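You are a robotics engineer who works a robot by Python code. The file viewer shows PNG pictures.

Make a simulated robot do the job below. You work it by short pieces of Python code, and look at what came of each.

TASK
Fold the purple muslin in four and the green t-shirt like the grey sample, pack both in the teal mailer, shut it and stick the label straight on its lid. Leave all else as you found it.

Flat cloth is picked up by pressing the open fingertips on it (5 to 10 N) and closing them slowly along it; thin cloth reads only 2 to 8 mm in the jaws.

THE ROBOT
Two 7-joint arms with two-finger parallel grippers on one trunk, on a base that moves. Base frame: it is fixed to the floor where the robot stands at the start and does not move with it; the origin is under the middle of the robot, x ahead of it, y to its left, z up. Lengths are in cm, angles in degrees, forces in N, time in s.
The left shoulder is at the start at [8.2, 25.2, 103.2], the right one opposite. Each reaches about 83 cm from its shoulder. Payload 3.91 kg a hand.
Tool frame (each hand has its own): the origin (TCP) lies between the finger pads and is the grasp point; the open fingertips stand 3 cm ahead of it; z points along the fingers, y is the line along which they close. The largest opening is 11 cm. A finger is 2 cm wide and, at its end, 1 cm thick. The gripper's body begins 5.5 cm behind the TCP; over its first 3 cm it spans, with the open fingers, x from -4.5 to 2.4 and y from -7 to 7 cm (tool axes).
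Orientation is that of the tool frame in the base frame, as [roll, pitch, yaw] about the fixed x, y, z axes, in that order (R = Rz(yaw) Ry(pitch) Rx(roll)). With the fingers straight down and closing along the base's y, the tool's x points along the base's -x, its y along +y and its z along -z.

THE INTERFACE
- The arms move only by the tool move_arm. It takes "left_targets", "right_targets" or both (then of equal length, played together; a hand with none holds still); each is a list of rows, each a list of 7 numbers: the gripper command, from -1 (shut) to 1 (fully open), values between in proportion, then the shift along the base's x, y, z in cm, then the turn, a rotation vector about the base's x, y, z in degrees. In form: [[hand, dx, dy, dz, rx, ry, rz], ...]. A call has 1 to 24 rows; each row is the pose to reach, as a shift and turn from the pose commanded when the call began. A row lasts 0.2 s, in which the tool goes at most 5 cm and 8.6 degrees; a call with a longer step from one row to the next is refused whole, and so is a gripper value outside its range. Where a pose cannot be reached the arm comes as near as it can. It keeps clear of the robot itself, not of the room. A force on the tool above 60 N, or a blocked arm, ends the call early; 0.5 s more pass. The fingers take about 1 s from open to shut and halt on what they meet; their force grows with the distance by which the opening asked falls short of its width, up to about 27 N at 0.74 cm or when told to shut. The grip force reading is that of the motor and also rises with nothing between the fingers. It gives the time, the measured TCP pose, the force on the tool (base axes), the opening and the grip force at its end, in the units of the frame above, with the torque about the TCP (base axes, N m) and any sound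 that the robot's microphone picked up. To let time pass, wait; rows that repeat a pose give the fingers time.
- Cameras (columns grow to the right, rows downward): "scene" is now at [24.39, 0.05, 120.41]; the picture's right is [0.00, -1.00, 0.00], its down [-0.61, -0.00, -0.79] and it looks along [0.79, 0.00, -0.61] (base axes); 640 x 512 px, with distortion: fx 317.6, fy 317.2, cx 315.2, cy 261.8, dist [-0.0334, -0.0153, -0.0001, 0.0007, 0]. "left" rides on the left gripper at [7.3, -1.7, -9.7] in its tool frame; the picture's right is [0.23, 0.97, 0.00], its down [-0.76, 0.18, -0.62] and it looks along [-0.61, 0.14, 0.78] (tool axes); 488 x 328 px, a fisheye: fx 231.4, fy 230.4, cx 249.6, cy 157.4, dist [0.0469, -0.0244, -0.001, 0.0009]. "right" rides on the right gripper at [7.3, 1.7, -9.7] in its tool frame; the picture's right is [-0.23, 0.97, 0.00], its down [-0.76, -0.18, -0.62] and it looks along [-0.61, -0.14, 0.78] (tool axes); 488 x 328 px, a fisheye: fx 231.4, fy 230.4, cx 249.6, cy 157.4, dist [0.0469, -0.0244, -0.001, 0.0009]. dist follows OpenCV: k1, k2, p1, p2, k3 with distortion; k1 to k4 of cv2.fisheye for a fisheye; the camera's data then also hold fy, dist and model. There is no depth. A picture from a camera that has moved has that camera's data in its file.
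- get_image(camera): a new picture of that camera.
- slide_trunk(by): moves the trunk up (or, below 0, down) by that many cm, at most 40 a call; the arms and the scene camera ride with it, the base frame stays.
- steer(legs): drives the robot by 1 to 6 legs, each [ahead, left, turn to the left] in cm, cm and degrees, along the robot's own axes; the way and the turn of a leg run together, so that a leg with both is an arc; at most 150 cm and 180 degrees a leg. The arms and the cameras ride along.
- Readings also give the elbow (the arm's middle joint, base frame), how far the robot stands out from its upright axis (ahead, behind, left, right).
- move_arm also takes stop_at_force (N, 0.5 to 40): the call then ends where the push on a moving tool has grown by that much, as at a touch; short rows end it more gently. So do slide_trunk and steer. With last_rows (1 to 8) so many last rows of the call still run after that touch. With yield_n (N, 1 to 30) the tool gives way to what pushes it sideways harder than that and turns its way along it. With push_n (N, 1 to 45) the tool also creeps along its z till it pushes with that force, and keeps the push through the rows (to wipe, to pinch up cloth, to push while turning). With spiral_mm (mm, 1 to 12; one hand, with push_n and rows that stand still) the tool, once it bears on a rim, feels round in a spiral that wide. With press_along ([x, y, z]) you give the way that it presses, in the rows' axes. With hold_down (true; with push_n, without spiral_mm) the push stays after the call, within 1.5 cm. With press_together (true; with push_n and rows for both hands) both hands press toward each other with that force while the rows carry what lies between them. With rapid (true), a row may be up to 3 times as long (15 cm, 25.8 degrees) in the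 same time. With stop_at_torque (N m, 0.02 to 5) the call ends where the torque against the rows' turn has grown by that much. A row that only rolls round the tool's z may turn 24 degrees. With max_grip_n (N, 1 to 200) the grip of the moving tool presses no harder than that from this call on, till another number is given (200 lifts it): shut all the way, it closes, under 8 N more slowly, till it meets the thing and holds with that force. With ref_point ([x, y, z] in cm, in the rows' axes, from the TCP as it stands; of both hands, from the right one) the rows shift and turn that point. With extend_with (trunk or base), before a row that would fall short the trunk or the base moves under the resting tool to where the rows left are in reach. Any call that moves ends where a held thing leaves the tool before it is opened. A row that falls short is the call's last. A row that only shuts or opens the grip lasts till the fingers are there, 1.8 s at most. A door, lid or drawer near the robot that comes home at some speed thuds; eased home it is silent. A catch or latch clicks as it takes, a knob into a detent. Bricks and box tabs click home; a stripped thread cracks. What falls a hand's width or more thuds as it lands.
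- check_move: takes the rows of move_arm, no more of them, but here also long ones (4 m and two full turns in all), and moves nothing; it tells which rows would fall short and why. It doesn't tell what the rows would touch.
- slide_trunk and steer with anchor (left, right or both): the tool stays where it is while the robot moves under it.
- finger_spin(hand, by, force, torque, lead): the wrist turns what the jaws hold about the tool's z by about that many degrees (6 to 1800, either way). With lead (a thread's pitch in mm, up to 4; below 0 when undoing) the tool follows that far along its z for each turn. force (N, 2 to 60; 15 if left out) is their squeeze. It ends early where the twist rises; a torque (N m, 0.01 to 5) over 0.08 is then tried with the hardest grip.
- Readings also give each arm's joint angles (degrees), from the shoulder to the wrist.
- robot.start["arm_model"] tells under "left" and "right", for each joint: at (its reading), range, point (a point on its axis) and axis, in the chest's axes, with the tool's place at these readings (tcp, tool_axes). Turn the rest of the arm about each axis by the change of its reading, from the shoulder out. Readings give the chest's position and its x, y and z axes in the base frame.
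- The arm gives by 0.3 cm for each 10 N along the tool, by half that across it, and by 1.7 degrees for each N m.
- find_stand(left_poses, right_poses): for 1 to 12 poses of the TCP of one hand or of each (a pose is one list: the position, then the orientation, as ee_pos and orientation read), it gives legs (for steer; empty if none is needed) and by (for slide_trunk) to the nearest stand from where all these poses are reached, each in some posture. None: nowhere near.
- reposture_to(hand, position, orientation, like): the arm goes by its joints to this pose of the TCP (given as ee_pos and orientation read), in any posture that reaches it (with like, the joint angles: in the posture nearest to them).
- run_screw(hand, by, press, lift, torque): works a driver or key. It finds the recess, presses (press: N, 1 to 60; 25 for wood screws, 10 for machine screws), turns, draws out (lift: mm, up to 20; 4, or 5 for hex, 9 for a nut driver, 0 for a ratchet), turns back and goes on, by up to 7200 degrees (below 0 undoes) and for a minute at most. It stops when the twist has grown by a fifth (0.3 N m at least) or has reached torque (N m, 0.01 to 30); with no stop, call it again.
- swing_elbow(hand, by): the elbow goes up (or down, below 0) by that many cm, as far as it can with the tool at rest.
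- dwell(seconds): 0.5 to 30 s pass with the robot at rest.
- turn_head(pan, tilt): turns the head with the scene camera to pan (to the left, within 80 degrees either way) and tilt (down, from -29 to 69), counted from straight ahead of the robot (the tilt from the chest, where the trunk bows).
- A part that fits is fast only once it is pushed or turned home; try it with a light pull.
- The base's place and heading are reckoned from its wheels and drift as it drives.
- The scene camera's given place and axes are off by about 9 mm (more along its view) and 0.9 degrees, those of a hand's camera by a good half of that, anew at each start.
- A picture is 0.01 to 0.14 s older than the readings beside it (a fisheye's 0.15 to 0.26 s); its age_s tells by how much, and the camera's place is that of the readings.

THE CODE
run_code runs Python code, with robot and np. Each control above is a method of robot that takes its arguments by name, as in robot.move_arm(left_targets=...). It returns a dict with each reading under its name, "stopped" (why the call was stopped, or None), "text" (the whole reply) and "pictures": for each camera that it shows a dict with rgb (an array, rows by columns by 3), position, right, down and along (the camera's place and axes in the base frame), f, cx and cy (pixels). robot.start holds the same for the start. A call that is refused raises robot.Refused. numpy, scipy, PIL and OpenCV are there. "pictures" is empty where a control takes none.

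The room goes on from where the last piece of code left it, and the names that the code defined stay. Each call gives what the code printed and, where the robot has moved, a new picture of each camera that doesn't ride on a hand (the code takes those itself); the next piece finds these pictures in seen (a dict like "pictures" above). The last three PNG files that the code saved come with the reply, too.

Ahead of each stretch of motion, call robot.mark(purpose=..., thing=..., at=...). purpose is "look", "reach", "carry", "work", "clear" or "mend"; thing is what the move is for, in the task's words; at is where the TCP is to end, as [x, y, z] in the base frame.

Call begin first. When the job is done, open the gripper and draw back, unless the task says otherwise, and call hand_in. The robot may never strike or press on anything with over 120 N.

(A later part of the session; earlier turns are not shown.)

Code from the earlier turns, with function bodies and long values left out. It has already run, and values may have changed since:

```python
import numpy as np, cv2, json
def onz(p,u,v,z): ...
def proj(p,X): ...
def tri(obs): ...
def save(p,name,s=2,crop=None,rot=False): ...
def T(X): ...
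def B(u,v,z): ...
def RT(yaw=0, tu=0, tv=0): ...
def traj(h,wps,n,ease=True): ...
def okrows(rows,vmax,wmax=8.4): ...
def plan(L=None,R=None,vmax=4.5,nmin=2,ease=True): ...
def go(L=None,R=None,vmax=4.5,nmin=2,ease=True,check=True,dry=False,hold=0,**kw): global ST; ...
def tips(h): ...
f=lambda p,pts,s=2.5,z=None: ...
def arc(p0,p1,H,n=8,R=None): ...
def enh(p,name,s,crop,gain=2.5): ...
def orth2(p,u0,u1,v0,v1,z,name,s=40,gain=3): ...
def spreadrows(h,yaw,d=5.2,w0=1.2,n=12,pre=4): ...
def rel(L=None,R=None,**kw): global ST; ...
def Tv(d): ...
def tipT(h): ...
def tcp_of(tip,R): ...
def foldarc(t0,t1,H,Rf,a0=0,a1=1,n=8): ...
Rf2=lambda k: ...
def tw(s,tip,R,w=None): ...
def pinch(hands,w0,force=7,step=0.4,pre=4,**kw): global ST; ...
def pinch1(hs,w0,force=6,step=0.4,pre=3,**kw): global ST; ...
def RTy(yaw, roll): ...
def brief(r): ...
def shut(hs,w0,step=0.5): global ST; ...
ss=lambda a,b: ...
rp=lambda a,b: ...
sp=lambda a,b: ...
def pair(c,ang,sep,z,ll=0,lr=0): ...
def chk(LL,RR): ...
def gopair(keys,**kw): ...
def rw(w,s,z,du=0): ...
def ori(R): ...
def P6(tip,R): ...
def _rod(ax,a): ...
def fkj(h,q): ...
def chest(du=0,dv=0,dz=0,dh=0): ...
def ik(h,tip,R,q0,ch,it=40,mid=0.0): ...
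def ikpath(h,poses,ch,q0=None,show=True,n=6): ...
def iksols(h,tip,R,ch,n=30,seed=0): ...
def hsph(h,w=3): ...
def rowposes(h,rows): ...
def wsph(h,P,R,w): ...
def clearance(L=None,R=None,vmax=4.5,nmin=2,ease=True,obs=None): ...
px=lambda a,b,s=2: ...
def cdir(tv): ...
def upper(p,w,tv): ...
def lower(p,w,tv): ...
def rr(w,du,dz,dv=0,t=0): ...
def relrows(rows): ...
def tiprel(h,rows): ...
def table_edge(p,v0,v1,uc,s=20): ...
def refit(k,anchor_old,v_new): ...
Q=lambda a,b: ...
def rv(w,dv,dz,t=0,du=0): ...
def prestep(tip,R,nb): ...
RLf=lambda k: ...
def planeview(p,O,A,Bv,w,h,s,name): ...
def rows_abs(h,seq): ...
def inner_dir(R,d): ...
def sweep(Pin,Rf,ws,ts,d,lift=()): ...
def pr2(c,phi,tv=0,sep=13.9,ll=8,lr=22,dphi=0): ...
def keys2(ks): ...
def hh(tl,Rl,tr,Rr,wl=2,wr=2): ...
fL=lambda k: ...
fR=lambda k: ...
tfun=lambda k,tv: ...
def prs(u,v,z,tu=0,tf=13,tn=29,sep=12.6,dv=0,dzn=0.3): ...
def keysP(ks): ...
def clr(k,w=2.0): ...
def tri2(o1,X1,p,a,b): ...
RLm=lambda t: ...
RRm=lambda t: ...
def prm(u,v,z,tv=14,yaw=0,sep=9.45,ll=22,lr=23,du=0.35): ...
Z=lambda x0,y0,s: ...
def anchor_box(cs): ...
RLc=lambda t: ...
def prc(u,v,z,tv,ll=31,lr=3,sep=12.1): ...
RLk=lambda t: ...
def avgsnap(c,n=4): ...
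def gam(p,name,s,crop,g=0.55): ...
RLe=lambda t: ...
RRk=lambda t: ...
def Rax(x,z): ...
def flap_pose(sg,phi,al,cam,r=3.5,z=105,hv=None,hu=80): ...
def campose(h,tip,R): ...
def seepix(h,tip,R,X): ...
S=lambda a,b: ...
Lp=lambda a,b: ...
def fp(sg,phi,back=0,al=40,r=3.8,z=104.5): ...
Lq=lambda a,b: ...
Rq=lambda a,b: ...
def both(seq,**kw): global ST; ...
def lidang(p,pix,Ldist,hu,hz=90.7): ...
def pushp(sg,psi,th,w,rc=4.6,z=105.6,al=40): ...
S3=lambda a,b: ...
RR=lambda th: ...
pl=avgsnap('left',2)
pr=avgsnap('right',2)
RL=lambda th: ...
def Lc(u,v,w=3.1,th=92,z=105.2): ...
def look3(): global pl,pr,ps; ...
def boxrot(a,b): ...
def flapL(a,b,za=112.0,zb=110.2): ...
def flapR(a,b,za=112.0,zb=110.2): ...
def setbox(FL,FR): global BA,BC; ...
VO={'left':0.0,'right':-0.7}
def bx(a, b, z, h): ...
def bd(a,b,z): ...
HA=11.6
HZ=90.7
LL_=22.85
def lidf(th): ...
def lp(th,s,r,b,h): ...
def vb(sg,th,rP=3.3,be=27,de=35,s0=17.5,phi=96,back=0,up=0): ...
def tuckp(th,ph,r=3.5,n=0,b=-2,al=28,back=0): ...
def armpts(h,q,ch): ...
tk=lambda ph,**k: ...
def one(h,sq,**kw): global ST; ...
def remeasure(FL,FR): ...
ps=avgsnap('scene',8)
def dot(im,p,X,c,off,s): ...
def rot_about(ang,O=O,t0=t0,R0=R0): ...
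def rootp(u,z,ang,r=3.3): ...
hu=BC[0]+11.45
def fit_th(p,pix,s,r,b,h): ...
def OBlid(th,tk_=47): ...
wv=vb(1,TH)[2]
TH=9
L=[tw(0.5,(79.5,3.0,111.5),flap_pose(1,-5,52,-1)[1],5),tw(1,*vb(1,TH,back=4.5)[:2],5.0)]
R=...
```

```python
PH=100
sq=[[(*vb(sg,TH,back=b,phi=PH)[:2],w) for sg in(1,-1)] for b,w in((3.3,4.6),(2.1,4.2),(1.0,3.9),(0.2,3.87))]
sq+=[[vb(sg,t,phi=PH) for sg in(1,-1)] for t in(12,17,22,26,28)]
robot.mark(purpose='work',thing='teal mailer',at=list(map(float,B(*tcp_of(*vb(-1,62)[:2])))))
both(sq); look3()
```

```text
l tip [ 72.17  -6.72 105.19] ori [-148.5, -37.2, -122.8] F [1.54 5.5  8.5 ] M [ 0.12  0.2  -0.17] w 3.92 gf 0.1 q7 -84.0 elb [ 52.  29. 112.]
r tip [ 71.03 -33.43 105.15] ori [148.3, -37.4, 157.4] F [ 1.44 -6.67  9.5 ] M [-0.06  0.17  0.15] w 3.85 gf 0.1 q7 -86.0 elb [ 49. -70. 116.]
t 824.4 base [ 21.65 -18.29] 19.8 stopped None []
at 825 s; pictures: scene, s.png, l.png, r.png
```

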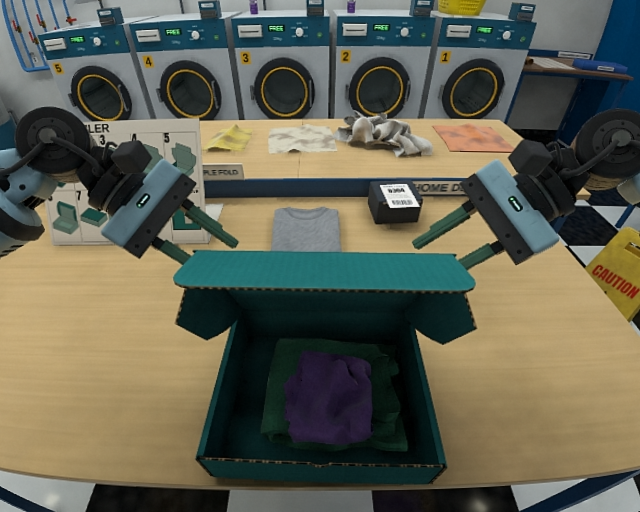

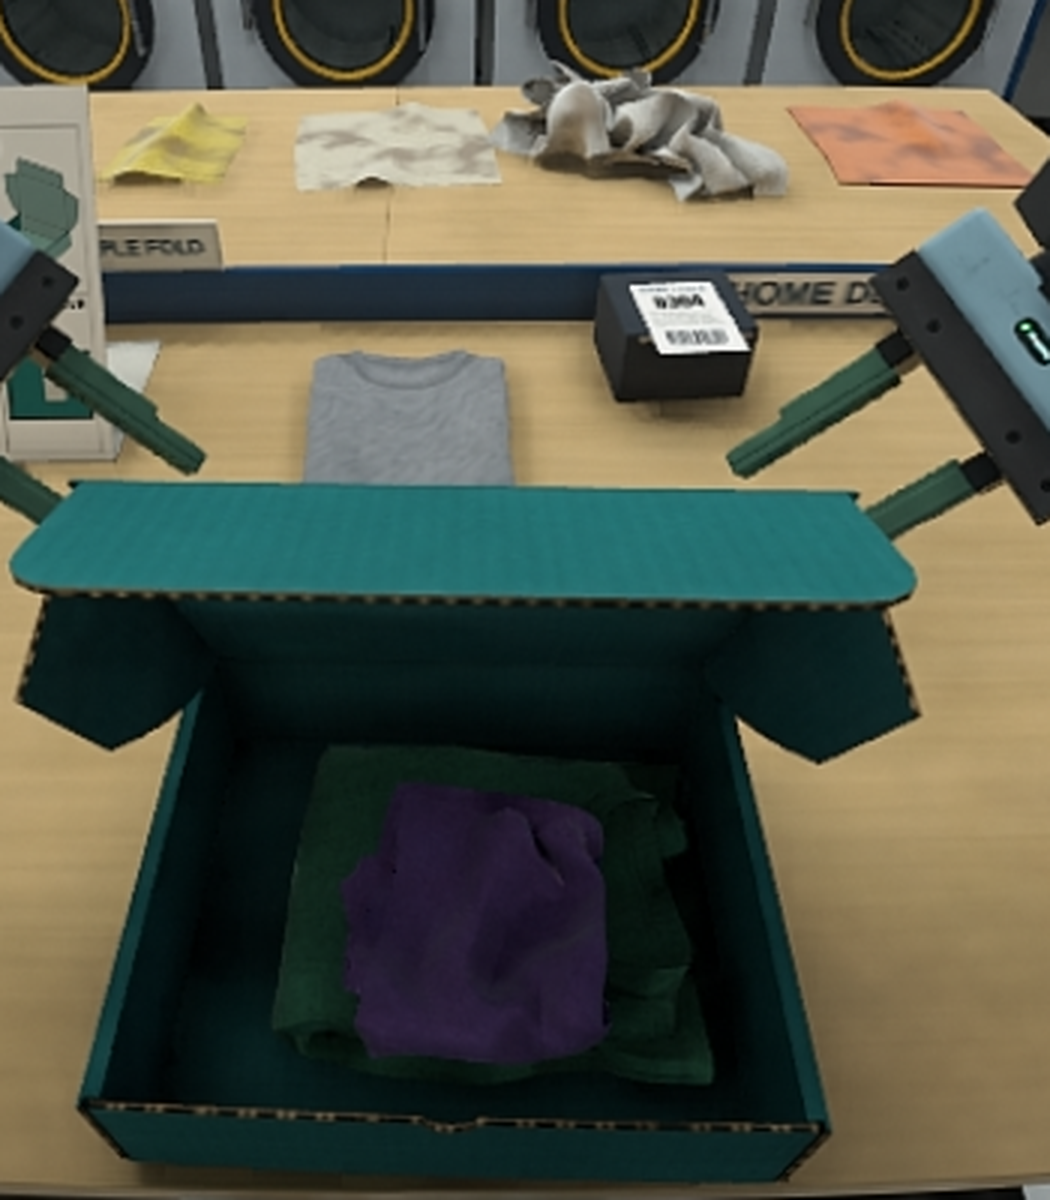

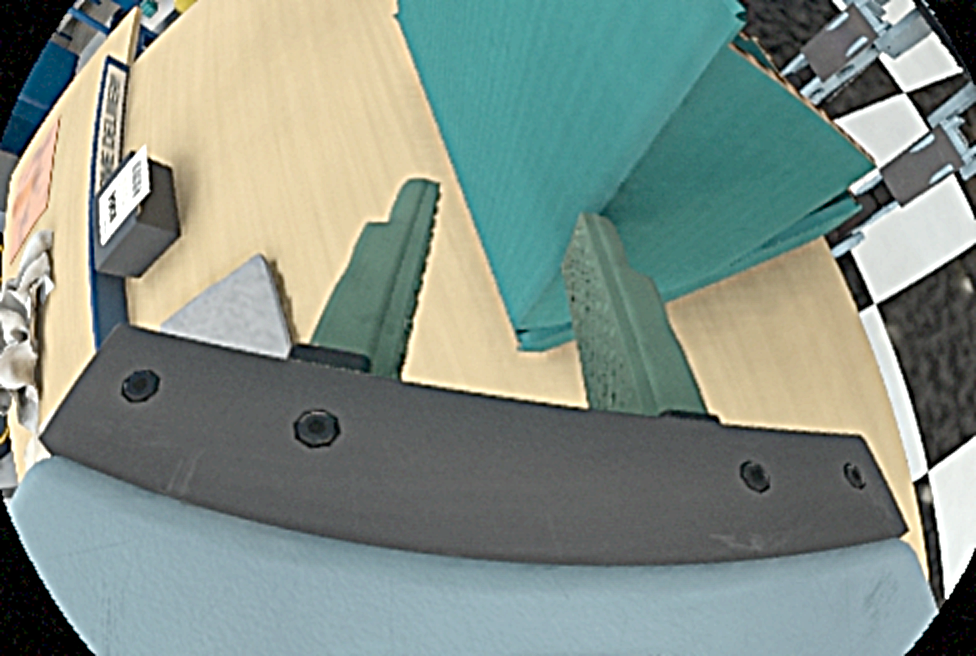

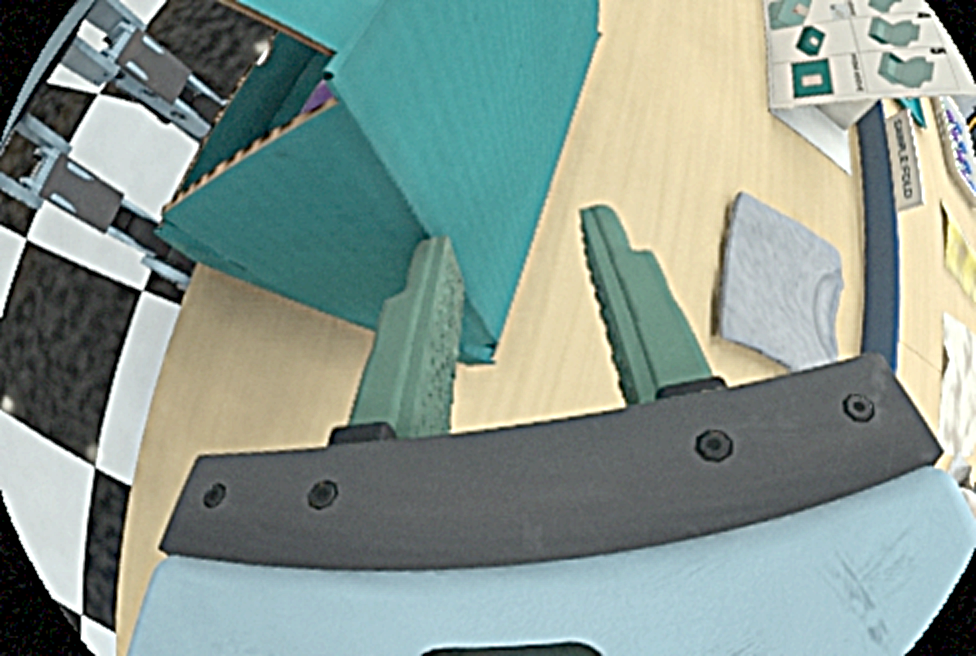

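```python
remeasure((78,1104),(830,1131))
for h,p,sg,pts in(('left',pl,1,((735,38),(873,163))),('right',pr,-1,((336,100),(163,207)))):
    print(h,'crease top',fit_th(p,px(*pts[0]),21.8,0,sg*13.7,h))
print('scene root',fit_th(ps,S3(72,483),22.85,-0.15,13.7,'left'),fit_th(ps,S3(858,493),22.85,-0.15,-13.7,'left'))
for sg in(1,-1):
    X,e=tri([(ps,*S3(*((18,700) if sg==1 else (920,713)))),((pl if sg==1 else pr),*px(*((873,163) if sg==1 else (163,207))))]); print(T(X).round(2),e)
def inlid(X,th,h):
    d=np.array(X)-lp(th,0,0,0,h); S_,Rn=lidf(th); return np.array([d@S_,d@Rn,d@bd(0,1,0)]).round(2)
for h in('left','right'): print(h,[inlid(T(x),33,h) for x in tips(h)])
print('table edge',T(onz(ps,*S3(450,1190),82)).round(1))
```

```text
[[ 52.65  -4.43  90.6 ]
 [ 51.7  -34.01  90.6 ]] width 29.6
box centre [ 63.87 -19.6 ] rot -1.8
left crease top (np.float64(26.6), np.float64(5.6))
right crease top (np.float64(25.2), np.float64(6.9))
scene root (np.float64(25.2), np.float64(1.3)) (np.float64(24.8), np.float64(1.8))
[ 61.38  -3.87 105.48] [0.09, 0.09]
[ 60.65 -35.72 105.55] [0.18, 0.18]
left [array([14.87, -6.32, 11.73]), array([13.18, -6.69, 12.74]), array([15.18, -2.85, 13.53]), array([13.49, -3.22, 14.54])]
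right [array([ 15.31,  -2.6 , -13.23]), array([ 13.63,  -2.96, -14.26]), array([ 14.99,  -6.05, -11.53]), array([ 13.31,  -6.4 , -12.56])]
table edge [ 51.7 -19.2  82. ]
at 825 s; pictures: none, as the robot has not moved
```

```python
print([inlid(T(x),25,'left') for x in tips('left')])
def vb2(sg,th,q,r=4.5,s0=16.5,be=27,de=28,da=0,w=None,up=0):
    "lower finger's leading corner at (s0,r,q); da shifts the assumed hinge away from the robot"
    h='left' if sg==1 else 'right'; S_,Rn=lidf(th); Qd=bd(0,sg,0); b=np.radians(be); d=np.radians(de)
    z0=np.sin(b)*Rn-np.cos(b)*Qd; y=np.cos(b)*Rn+np.sin(b)*Qd; z=np.cos(d)*z0-np.sin(d)*S_; x=np.cos(d)*S_+np.sin(d)*z0
    w=(4.5+0.15)/np.cos(b) if w is None else w; P=lp(th,s0,r,sg*(13.6+q),h)+bd(da,0,0)
    return P-w/2*y-1.0*x,Rax(x,z),w
robot.mark(purpose='mend',thing='teal mailer',at=list(map(float,B(*tcp_of(*vb2(-1,10,2.2)[:2])))))
sq=[[vb2(sg,t,q,r=r,s0=s,de=de,w=w) for sg in(1,-1)] for t,q,r,s,de,w in((23,0.05,-0.6,15.9,35,3.9),(19,0.05,-0.6,16.1,34,3.9),(14,0.1,-0.6,16.3,32,4.2),(11,0.6,-0.6,16.5,30,4.6),(10,1.8,-0.3,16.5,29,5.0),(10,2.6,1.5,16.5,28,5.6),(10,2.7,3.2,16.5,28,5.6))]
print(sq[0][0][0].round(2),tipT('left'),sq[0][1][0].round(2),tipT('right'))
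both(sq); look3()
```

```text
[array([15.6 , -4.19, 11.73]), array([13.99, -4.79, 12.74]), array([15.43, -0.71, 13.53]), array([13.81, -1.32, 14.54])]
[ 72.39  -6.59 105.6 ] [ 72.17  -6.72 105.19] [ 71.54 -33.83 105.6 ] [ 71.03 -33.43 105.15]
l tip [ 72.82  -4.64 105.57] ori [-163.2, -56.2, -113.9] F [ 0.19 -0.07  0.5 ] M [ 0.07 -0.   -0.03] w 5.62 gf 0.0 q7 -83.7 elb [ 54.  27. 111.]
r tip [ 71.78 -35.84 105.62] ori [163.5, -56.0, 148.8] F [-0.17 -1.96  2.3 ] M [-0.09 -0.12 -0.08] w 5.55 gf 0.1 q7 -88.4 elb [ 51. -68. 115.]
t 826.5 base [ 21.66 -18.3 ] 19.8 stopped None []
at 827 s; pictures: scene, s.png, l.png, r.png
```

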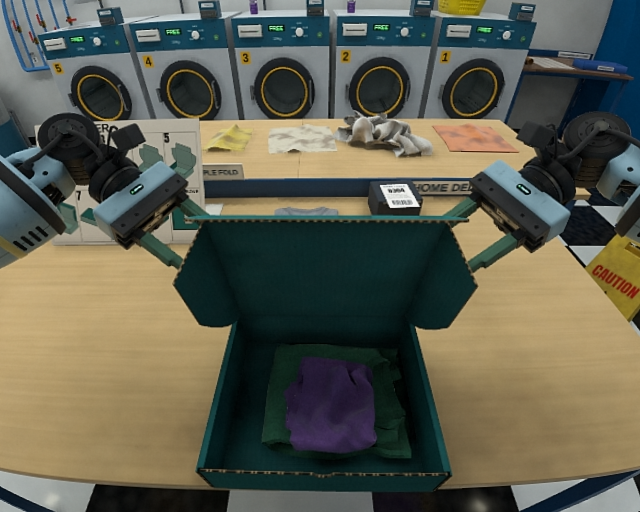

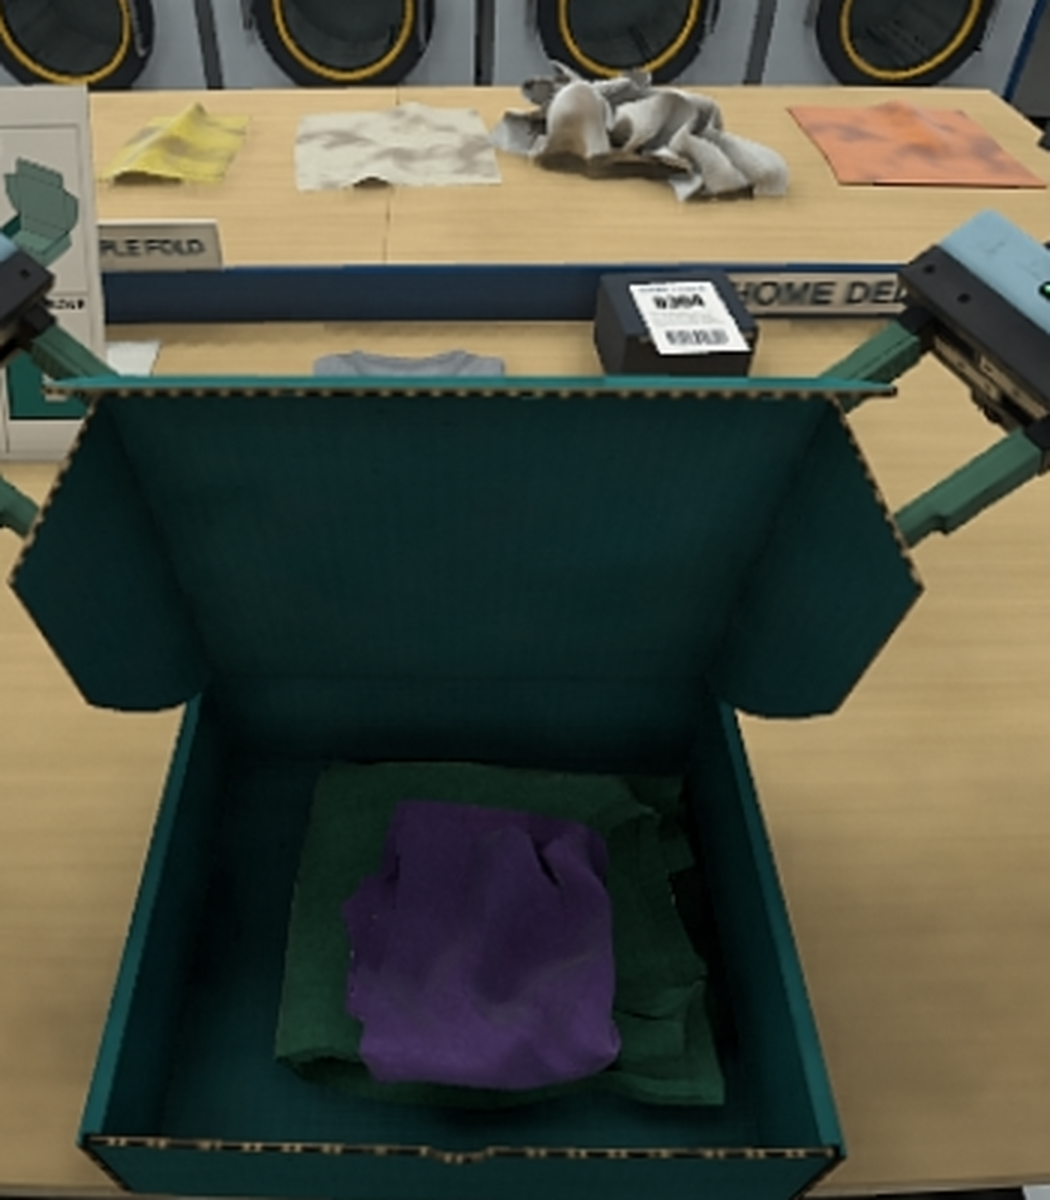

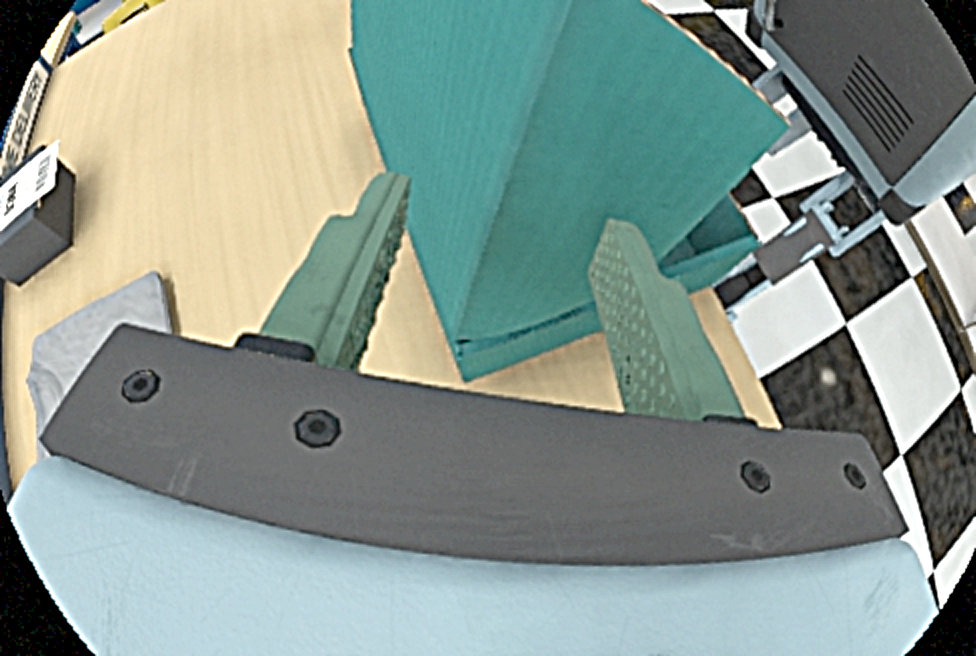

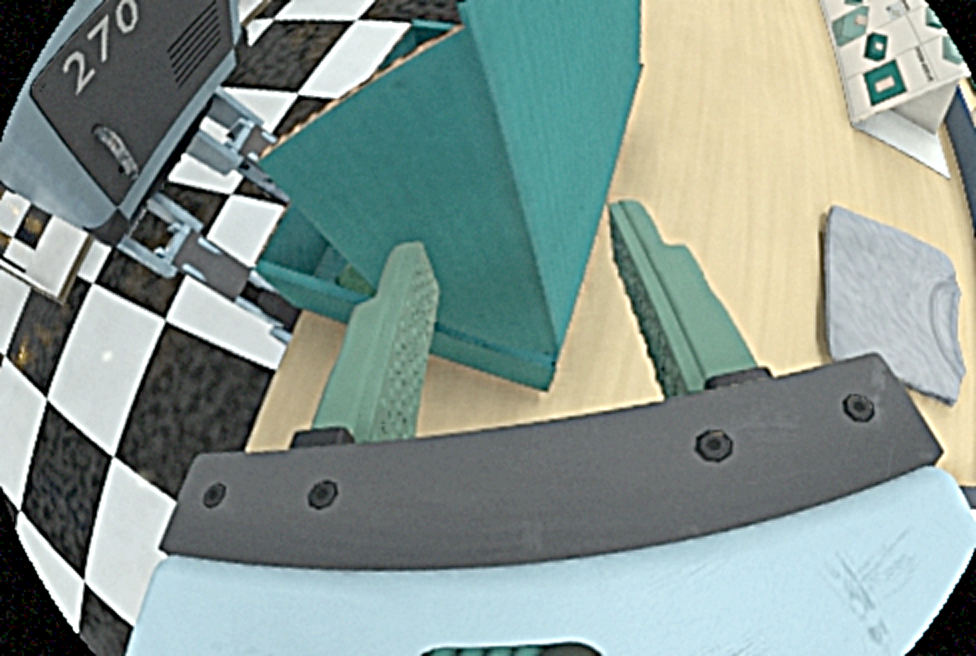

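```python
remeasure((80,1140),(844,1152))
print('scene root',fit_th(ps,S3(100,378),22.85,-0.15,13.7,'left'),fit_th(ps,S3(825,380),22.85,-0.15,-13.7,'left'))
fl=(19.6,7.35*np.sin(np.radians(71)),13.6+7.35*np.cos(np.radians(71)))
print('flap tips',fit_th(ps,S3(9,580),fl[0],fl[1],fl[2],'left'),fit_th(ps,S3(924,587),fl[0],fl[1],-fl[2],'left'),fit_th(pl,px(789,127),fl[0],fl[1],fl[2],'left'),fit_th(pr,px(259,160),fl[0],fl[1],-fl[2],'right'),fit_th(pr,px(468,27),21.8,0,-13.7,'right'))
for sg,a,p,b in((1,(9,580),pl,(789,127)),(-1,(924,587),pr,(259,160))):
    X,e=tri([(ps,*S3(*a)),(p,*px(*b))]); print(T(X).round(2),e,inlid(T(X),9,'left'),inlid(T(onz(p,*px(*b),108.95)),9,'left' if sg==1 else 'right'))
for h in('left','right'): print(h,[inlid(T(x),9,h) for x in tips(h)])
```

```text
[[ 51.43  -4.84  90.6 ]
 [ 51.02 -34.34  90.6 ]] width 29.51
box centre [ 62.92 -19.75] rot -0.8
scene root (np.float64(11.2), np.float64(2.7)) (np.float64(10.8), np.float64(5.8))
flap tips (np.float64(10.6), np.float64(0.7)) (np.float64(10.6), np.float64(0.4)) (np.float64(14.0), np.float64(3.5)) (np.float64(10.2), np.float64(1.8)) (np.float64(11.2), np.float64(2.8))
[ 64.39  -3.48 108.52] [0.14, 0.14] [19.22  7.44 16.3 ] [19.57  6.9  16.66]
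[ 63.94 -36.14 108.41] [0.27, 0.27] [ 19.11   7.45 -16.37] [ 19.59   7.   -16.19]
left [array([15.93, -2.67, 13.52]), array([14.17, -3.15, 14.33]), array([15.8 ,  2.28, 16.18]), array([14.04,  1.8 , 17.  ])]
right [array([ 15.96,   2.88, -16.04]), array([ 14.21,   2.43, -16.89]), array([ 16.06,  -2.11, -13.62]), array([ 14.31,  -2.56, -14.48])]
at 827 s; pictures: none, as the robot has not moved
```

```python
TH=10.8
robot.mark(purpose='work',thing='teal mailer',at=list(map(float,B(*tcp_of(*vb2(-1,60,-0.5,da=5)[:2])))))
sq=[[vb2(sg,TH,q,r=r,w=w) for sg in(1,-1)] for q,r,w in((2.7,3.4,5.6),(2.6,4.4,5.5),(1.9,4.45,5.5),(1.2,4.6,5.5),(0.5,4.7,5.5),(-0.1,4.7,5.5),(-0.6,4.65,5.5))]
both(sq); look3()
```

```text
l tip [ 69.7   -7.7  105.73] ori [-162.7, -55.7, -112.7] F [0.19 1.42 0.7 ] M [ 0.08 -0.02 -0.05] w 5.33 gf 0.6 q7 -77.5 elb [ 53.  28. 110.]
r tip [ 69.44 -32.67 105.67] ori [162.9, -55.7, 150.7] F [-0.66 -2.74  2.6 ] M [-0.13 -0.16 -0.09] w 5.59 gf 0.0 q7 -85.1 elb [ 51. -68. 114.]
t 829.6 base [ 21.66 -18.3 ] 19.8 stopped None []
at 830 s; pictures: scene, s.png, l.png, r.png
```

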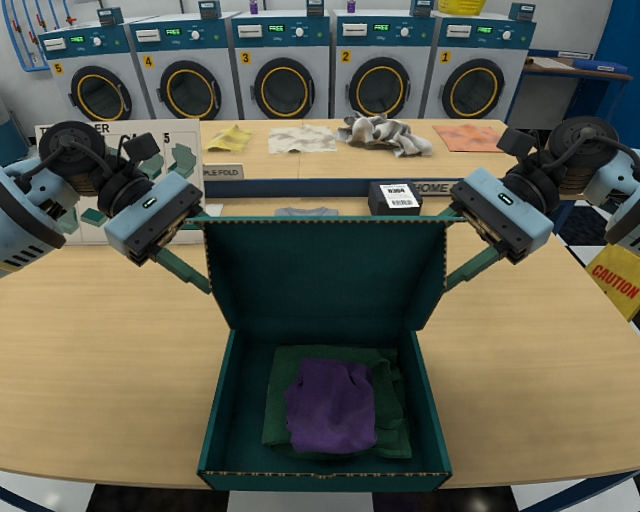

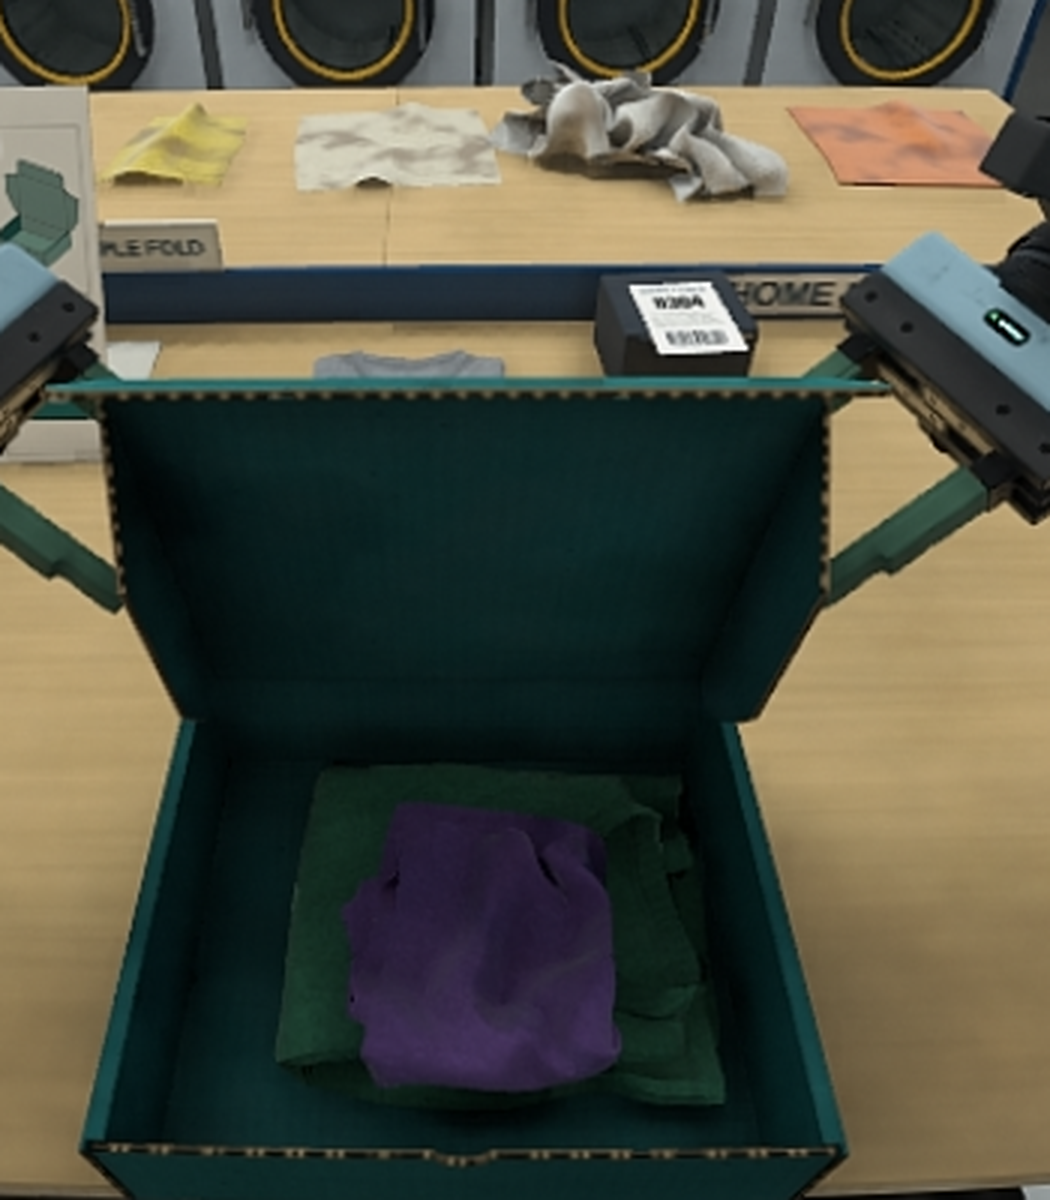

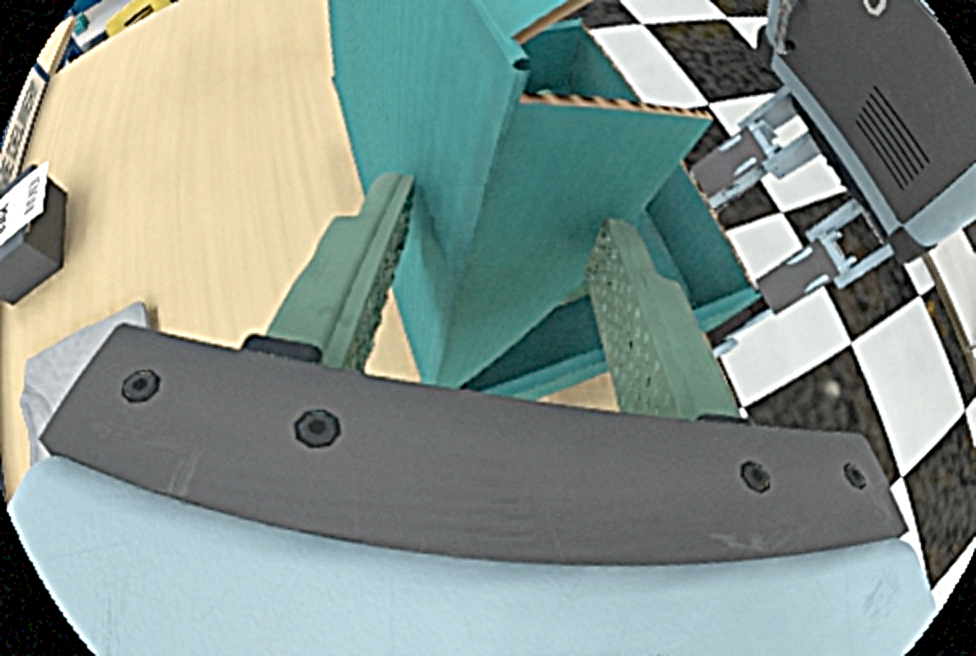

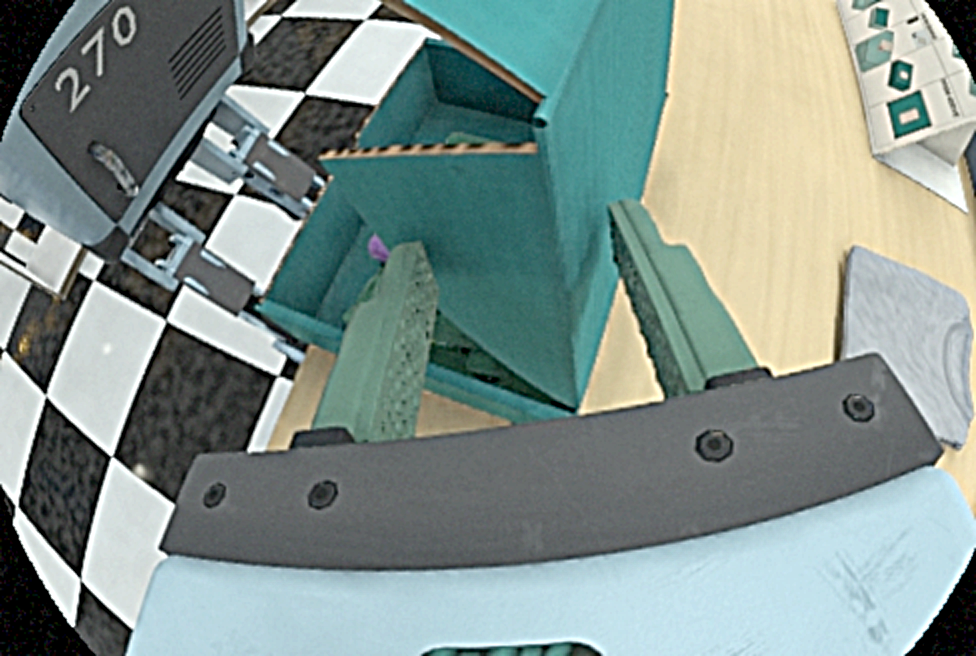

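```python
import inspect
look3()
```

```text
at 830 s; pictures: s.png, l.png, r.png
```

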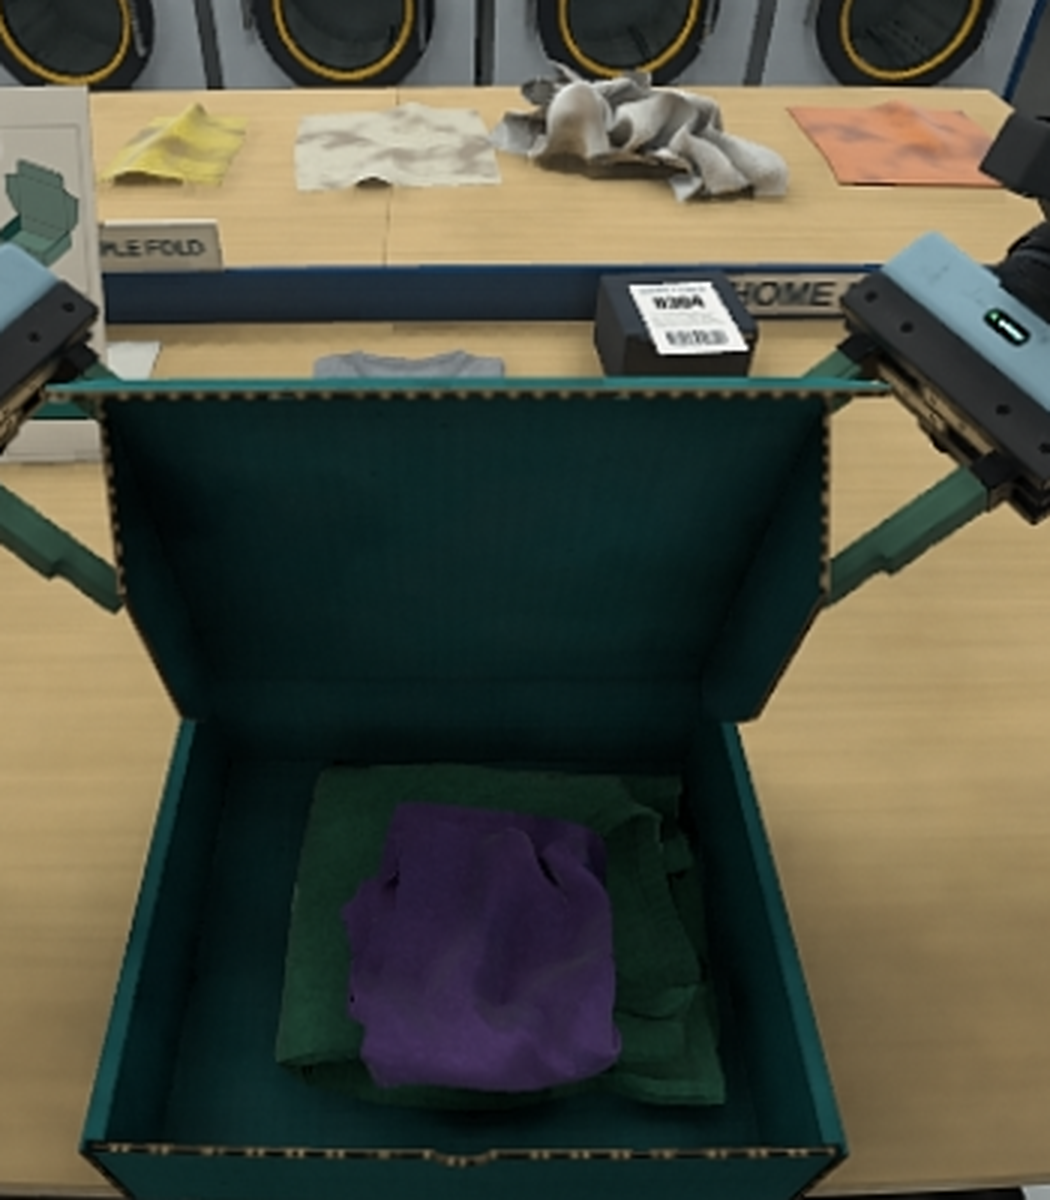

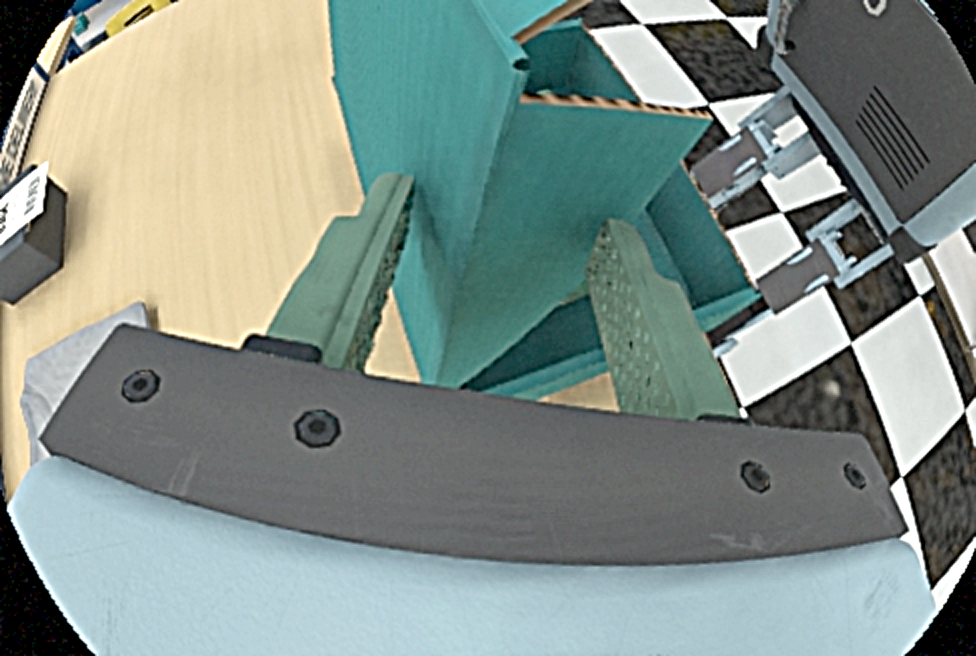

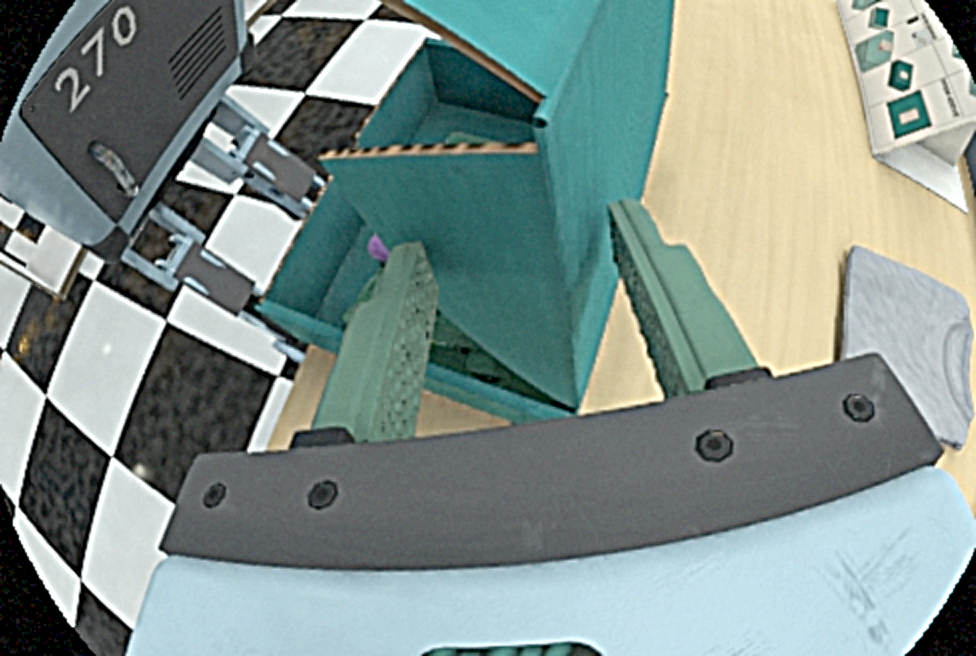

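```python
robot.mark(purpose='work',thing='teal mailer lid',at=list(map(float,B(*vb2(1,22,-0.6,r=4.65,w=5.4)[0]))))
seq=[[vb2(sg,th,-0.6,r=4.65,w=5.5) for sg in(1,-1)] for th in (12.5,15,17.5,20,22)]
both(seq); look3()
```

```text
l tip [ 66.95  -7.6  104.4 ] ori [-150.3, -47.8, -122.9] F [0.46 1.   1.8 ] M [ 0.02  0.   -0.06] w 5.33 gf 0.9 q7 -80.4 elb [ 50.  30. 110.]
r tip [ 66.68 -32.7  104.49] ori [150.2, -48.0, 160.8] F [ 0.49 -2.19  2.7 ] M [-0.08 -0.08 -0.01] w 5.59 gf 0.6 q7 -88.8 elb [ 48. -70. 114.]
t 831.2 base [ 21.66 -18.3 ] 19.8 stopped None []
at 831 s; pictures: scene, s.png, l.png, r.png
```

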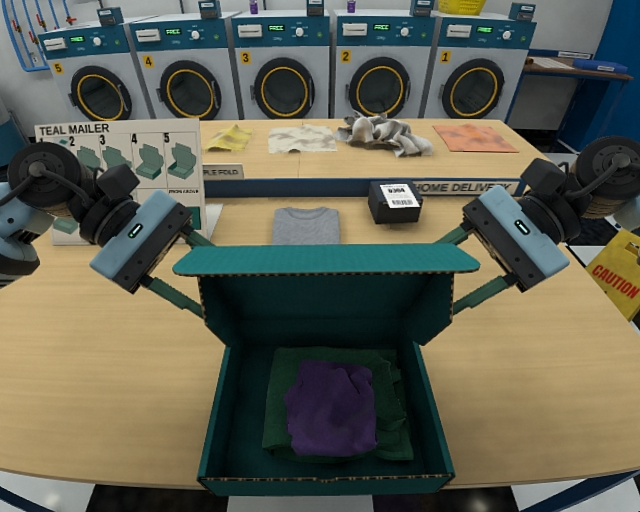

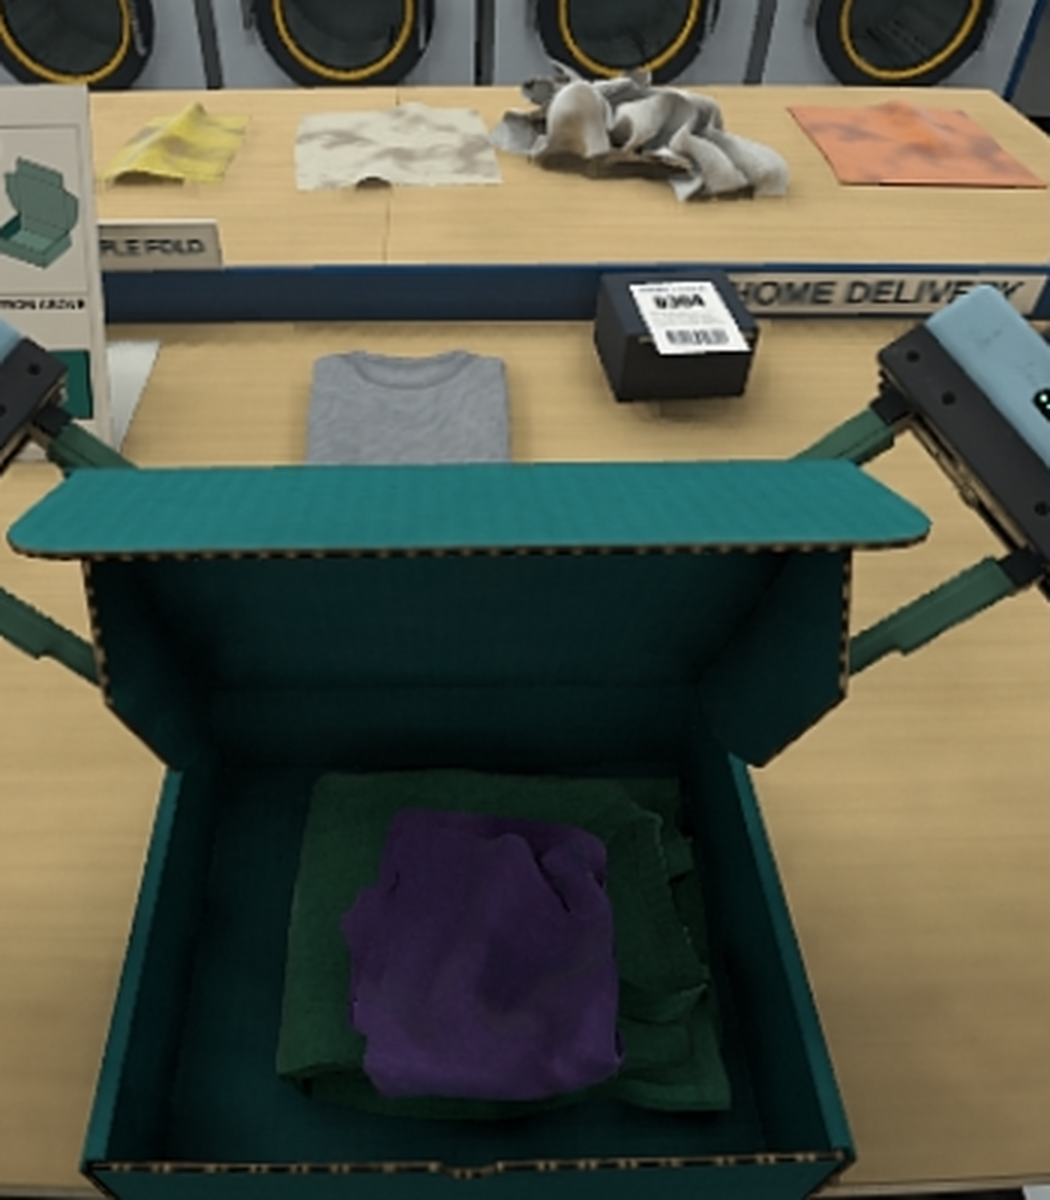

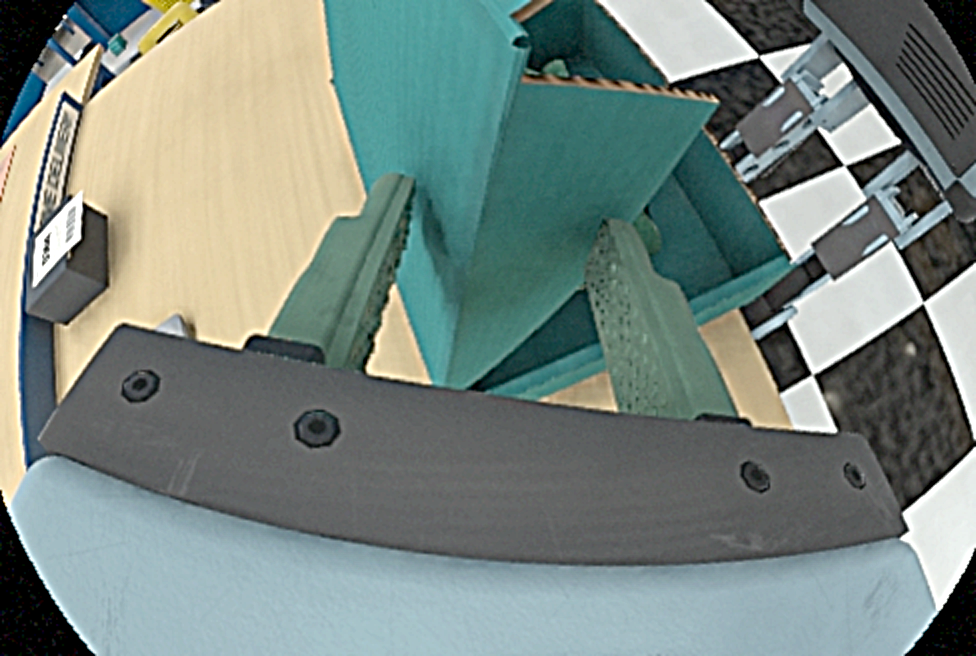

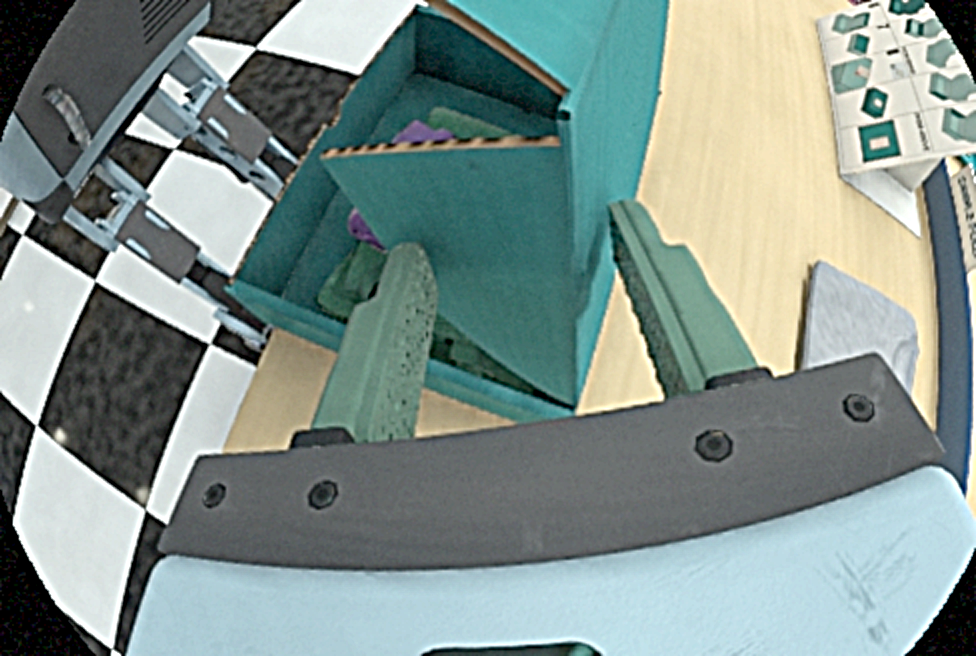

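```python
remeasure((82,1166),(855,1160))
print(HA,HZ,LL_,VO)
def flp(th,s,r,sg,phi,h='left'):
    p=np.radians(phi); return lp(th,s,r*np.sin(p),sg*(13.6+r*np.cos(p)),h)
def s3(X): 
    q=proj(ps,B(*X))[0]; return ((q-np.array([170,90]))*3).round(0)
for th in (20,22,24):
  print('th',th,'lid corners',s3(lp(th,22.85,0,14.6,'left')),s3(lp(th,22.85,0,-14.6,'left')))
  for phi in (90,99):
    for s in (3.3,7,10,20,21):
        print(phi,s,s3(flp(th,s,7.35,1,phi)),s3(flp(th,s,7.35,-1,phi)))
save(ps,'a.png',8,(385,290,475,380)); save(ps,'b.png',8,(180,290,270,380))
gam(ps,'c.png',4,(180,230,480,400),g=0.5)
```

```text
[[ 50.52  -5.14  90.6 ]
 [ 50.72 -34.69  90.6 ]] width 29.55
box centre [ 62.32 -19.84] rot 0.4
11.6 90.7 22.85 {'left': 0.0, 'right': -0.7}
th 20 lid corners [ 36. 471.] [893. 464.]
90 3.3 [180. 802.] [738. 798.]
90 7 [160. 787.] [760. 782.]
90 10 [141. 772.] [781. 767.]
90 20 [ 57. 705.] [877. 699.]
90 21 [ 46. 696.] [890. 690.]
99 3.3 [203. 801.] [714. 797.]
99 7 [185. 785.] [735. 781.]
99 10 [168. 770.] [754. 766.]
99 20 [ 92. 702.] [842. 697.]
99 21 [ 82. 694.] [854. 688.]
th 22 lid corners [ 32. 491.] [898. 485.]
90 3.3 [181. 806.] [737. 802.]
90 7 [161. 793.] [759. 789.]
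90 10 [142. 782.] [781. 777.]
90 20 [ 57. 728.] [878. 722.]
90 21 [ 45. 721.] [891. 714.]
99 3.3 [204. 804.] [713. 800.]
99 7 [186. 791.] [734. 787.]
99 10 [169. 779.] [754. 775.]
99 20 [ 91. 725.] [843. 719.]
99 21 [ 81. 718.] [855. 712.]
th 24 lid corners [ 28. 513.] [903. 506.]
90 3.3 [182. 809.] [735. 805.]
90 7 [162. 800.] [758. 795.]
90 10 [143. 791.] [780. 786.]
90 20 [ 56. 751.] [879. 744.]
90 21 [ 45. 745.] [892. 739.]
99 3.3 [205. 807.] [712. 803.]
99 7 [187. 798.] [733. 794.]
99 10 [170. 789.] [753. 784.]
99 20 [ 91. 748.] [844. 742.]
99 21 [ 80. 742.] [856. 736.]
at 831 s; pictures: a.png, b.png, c.png
```

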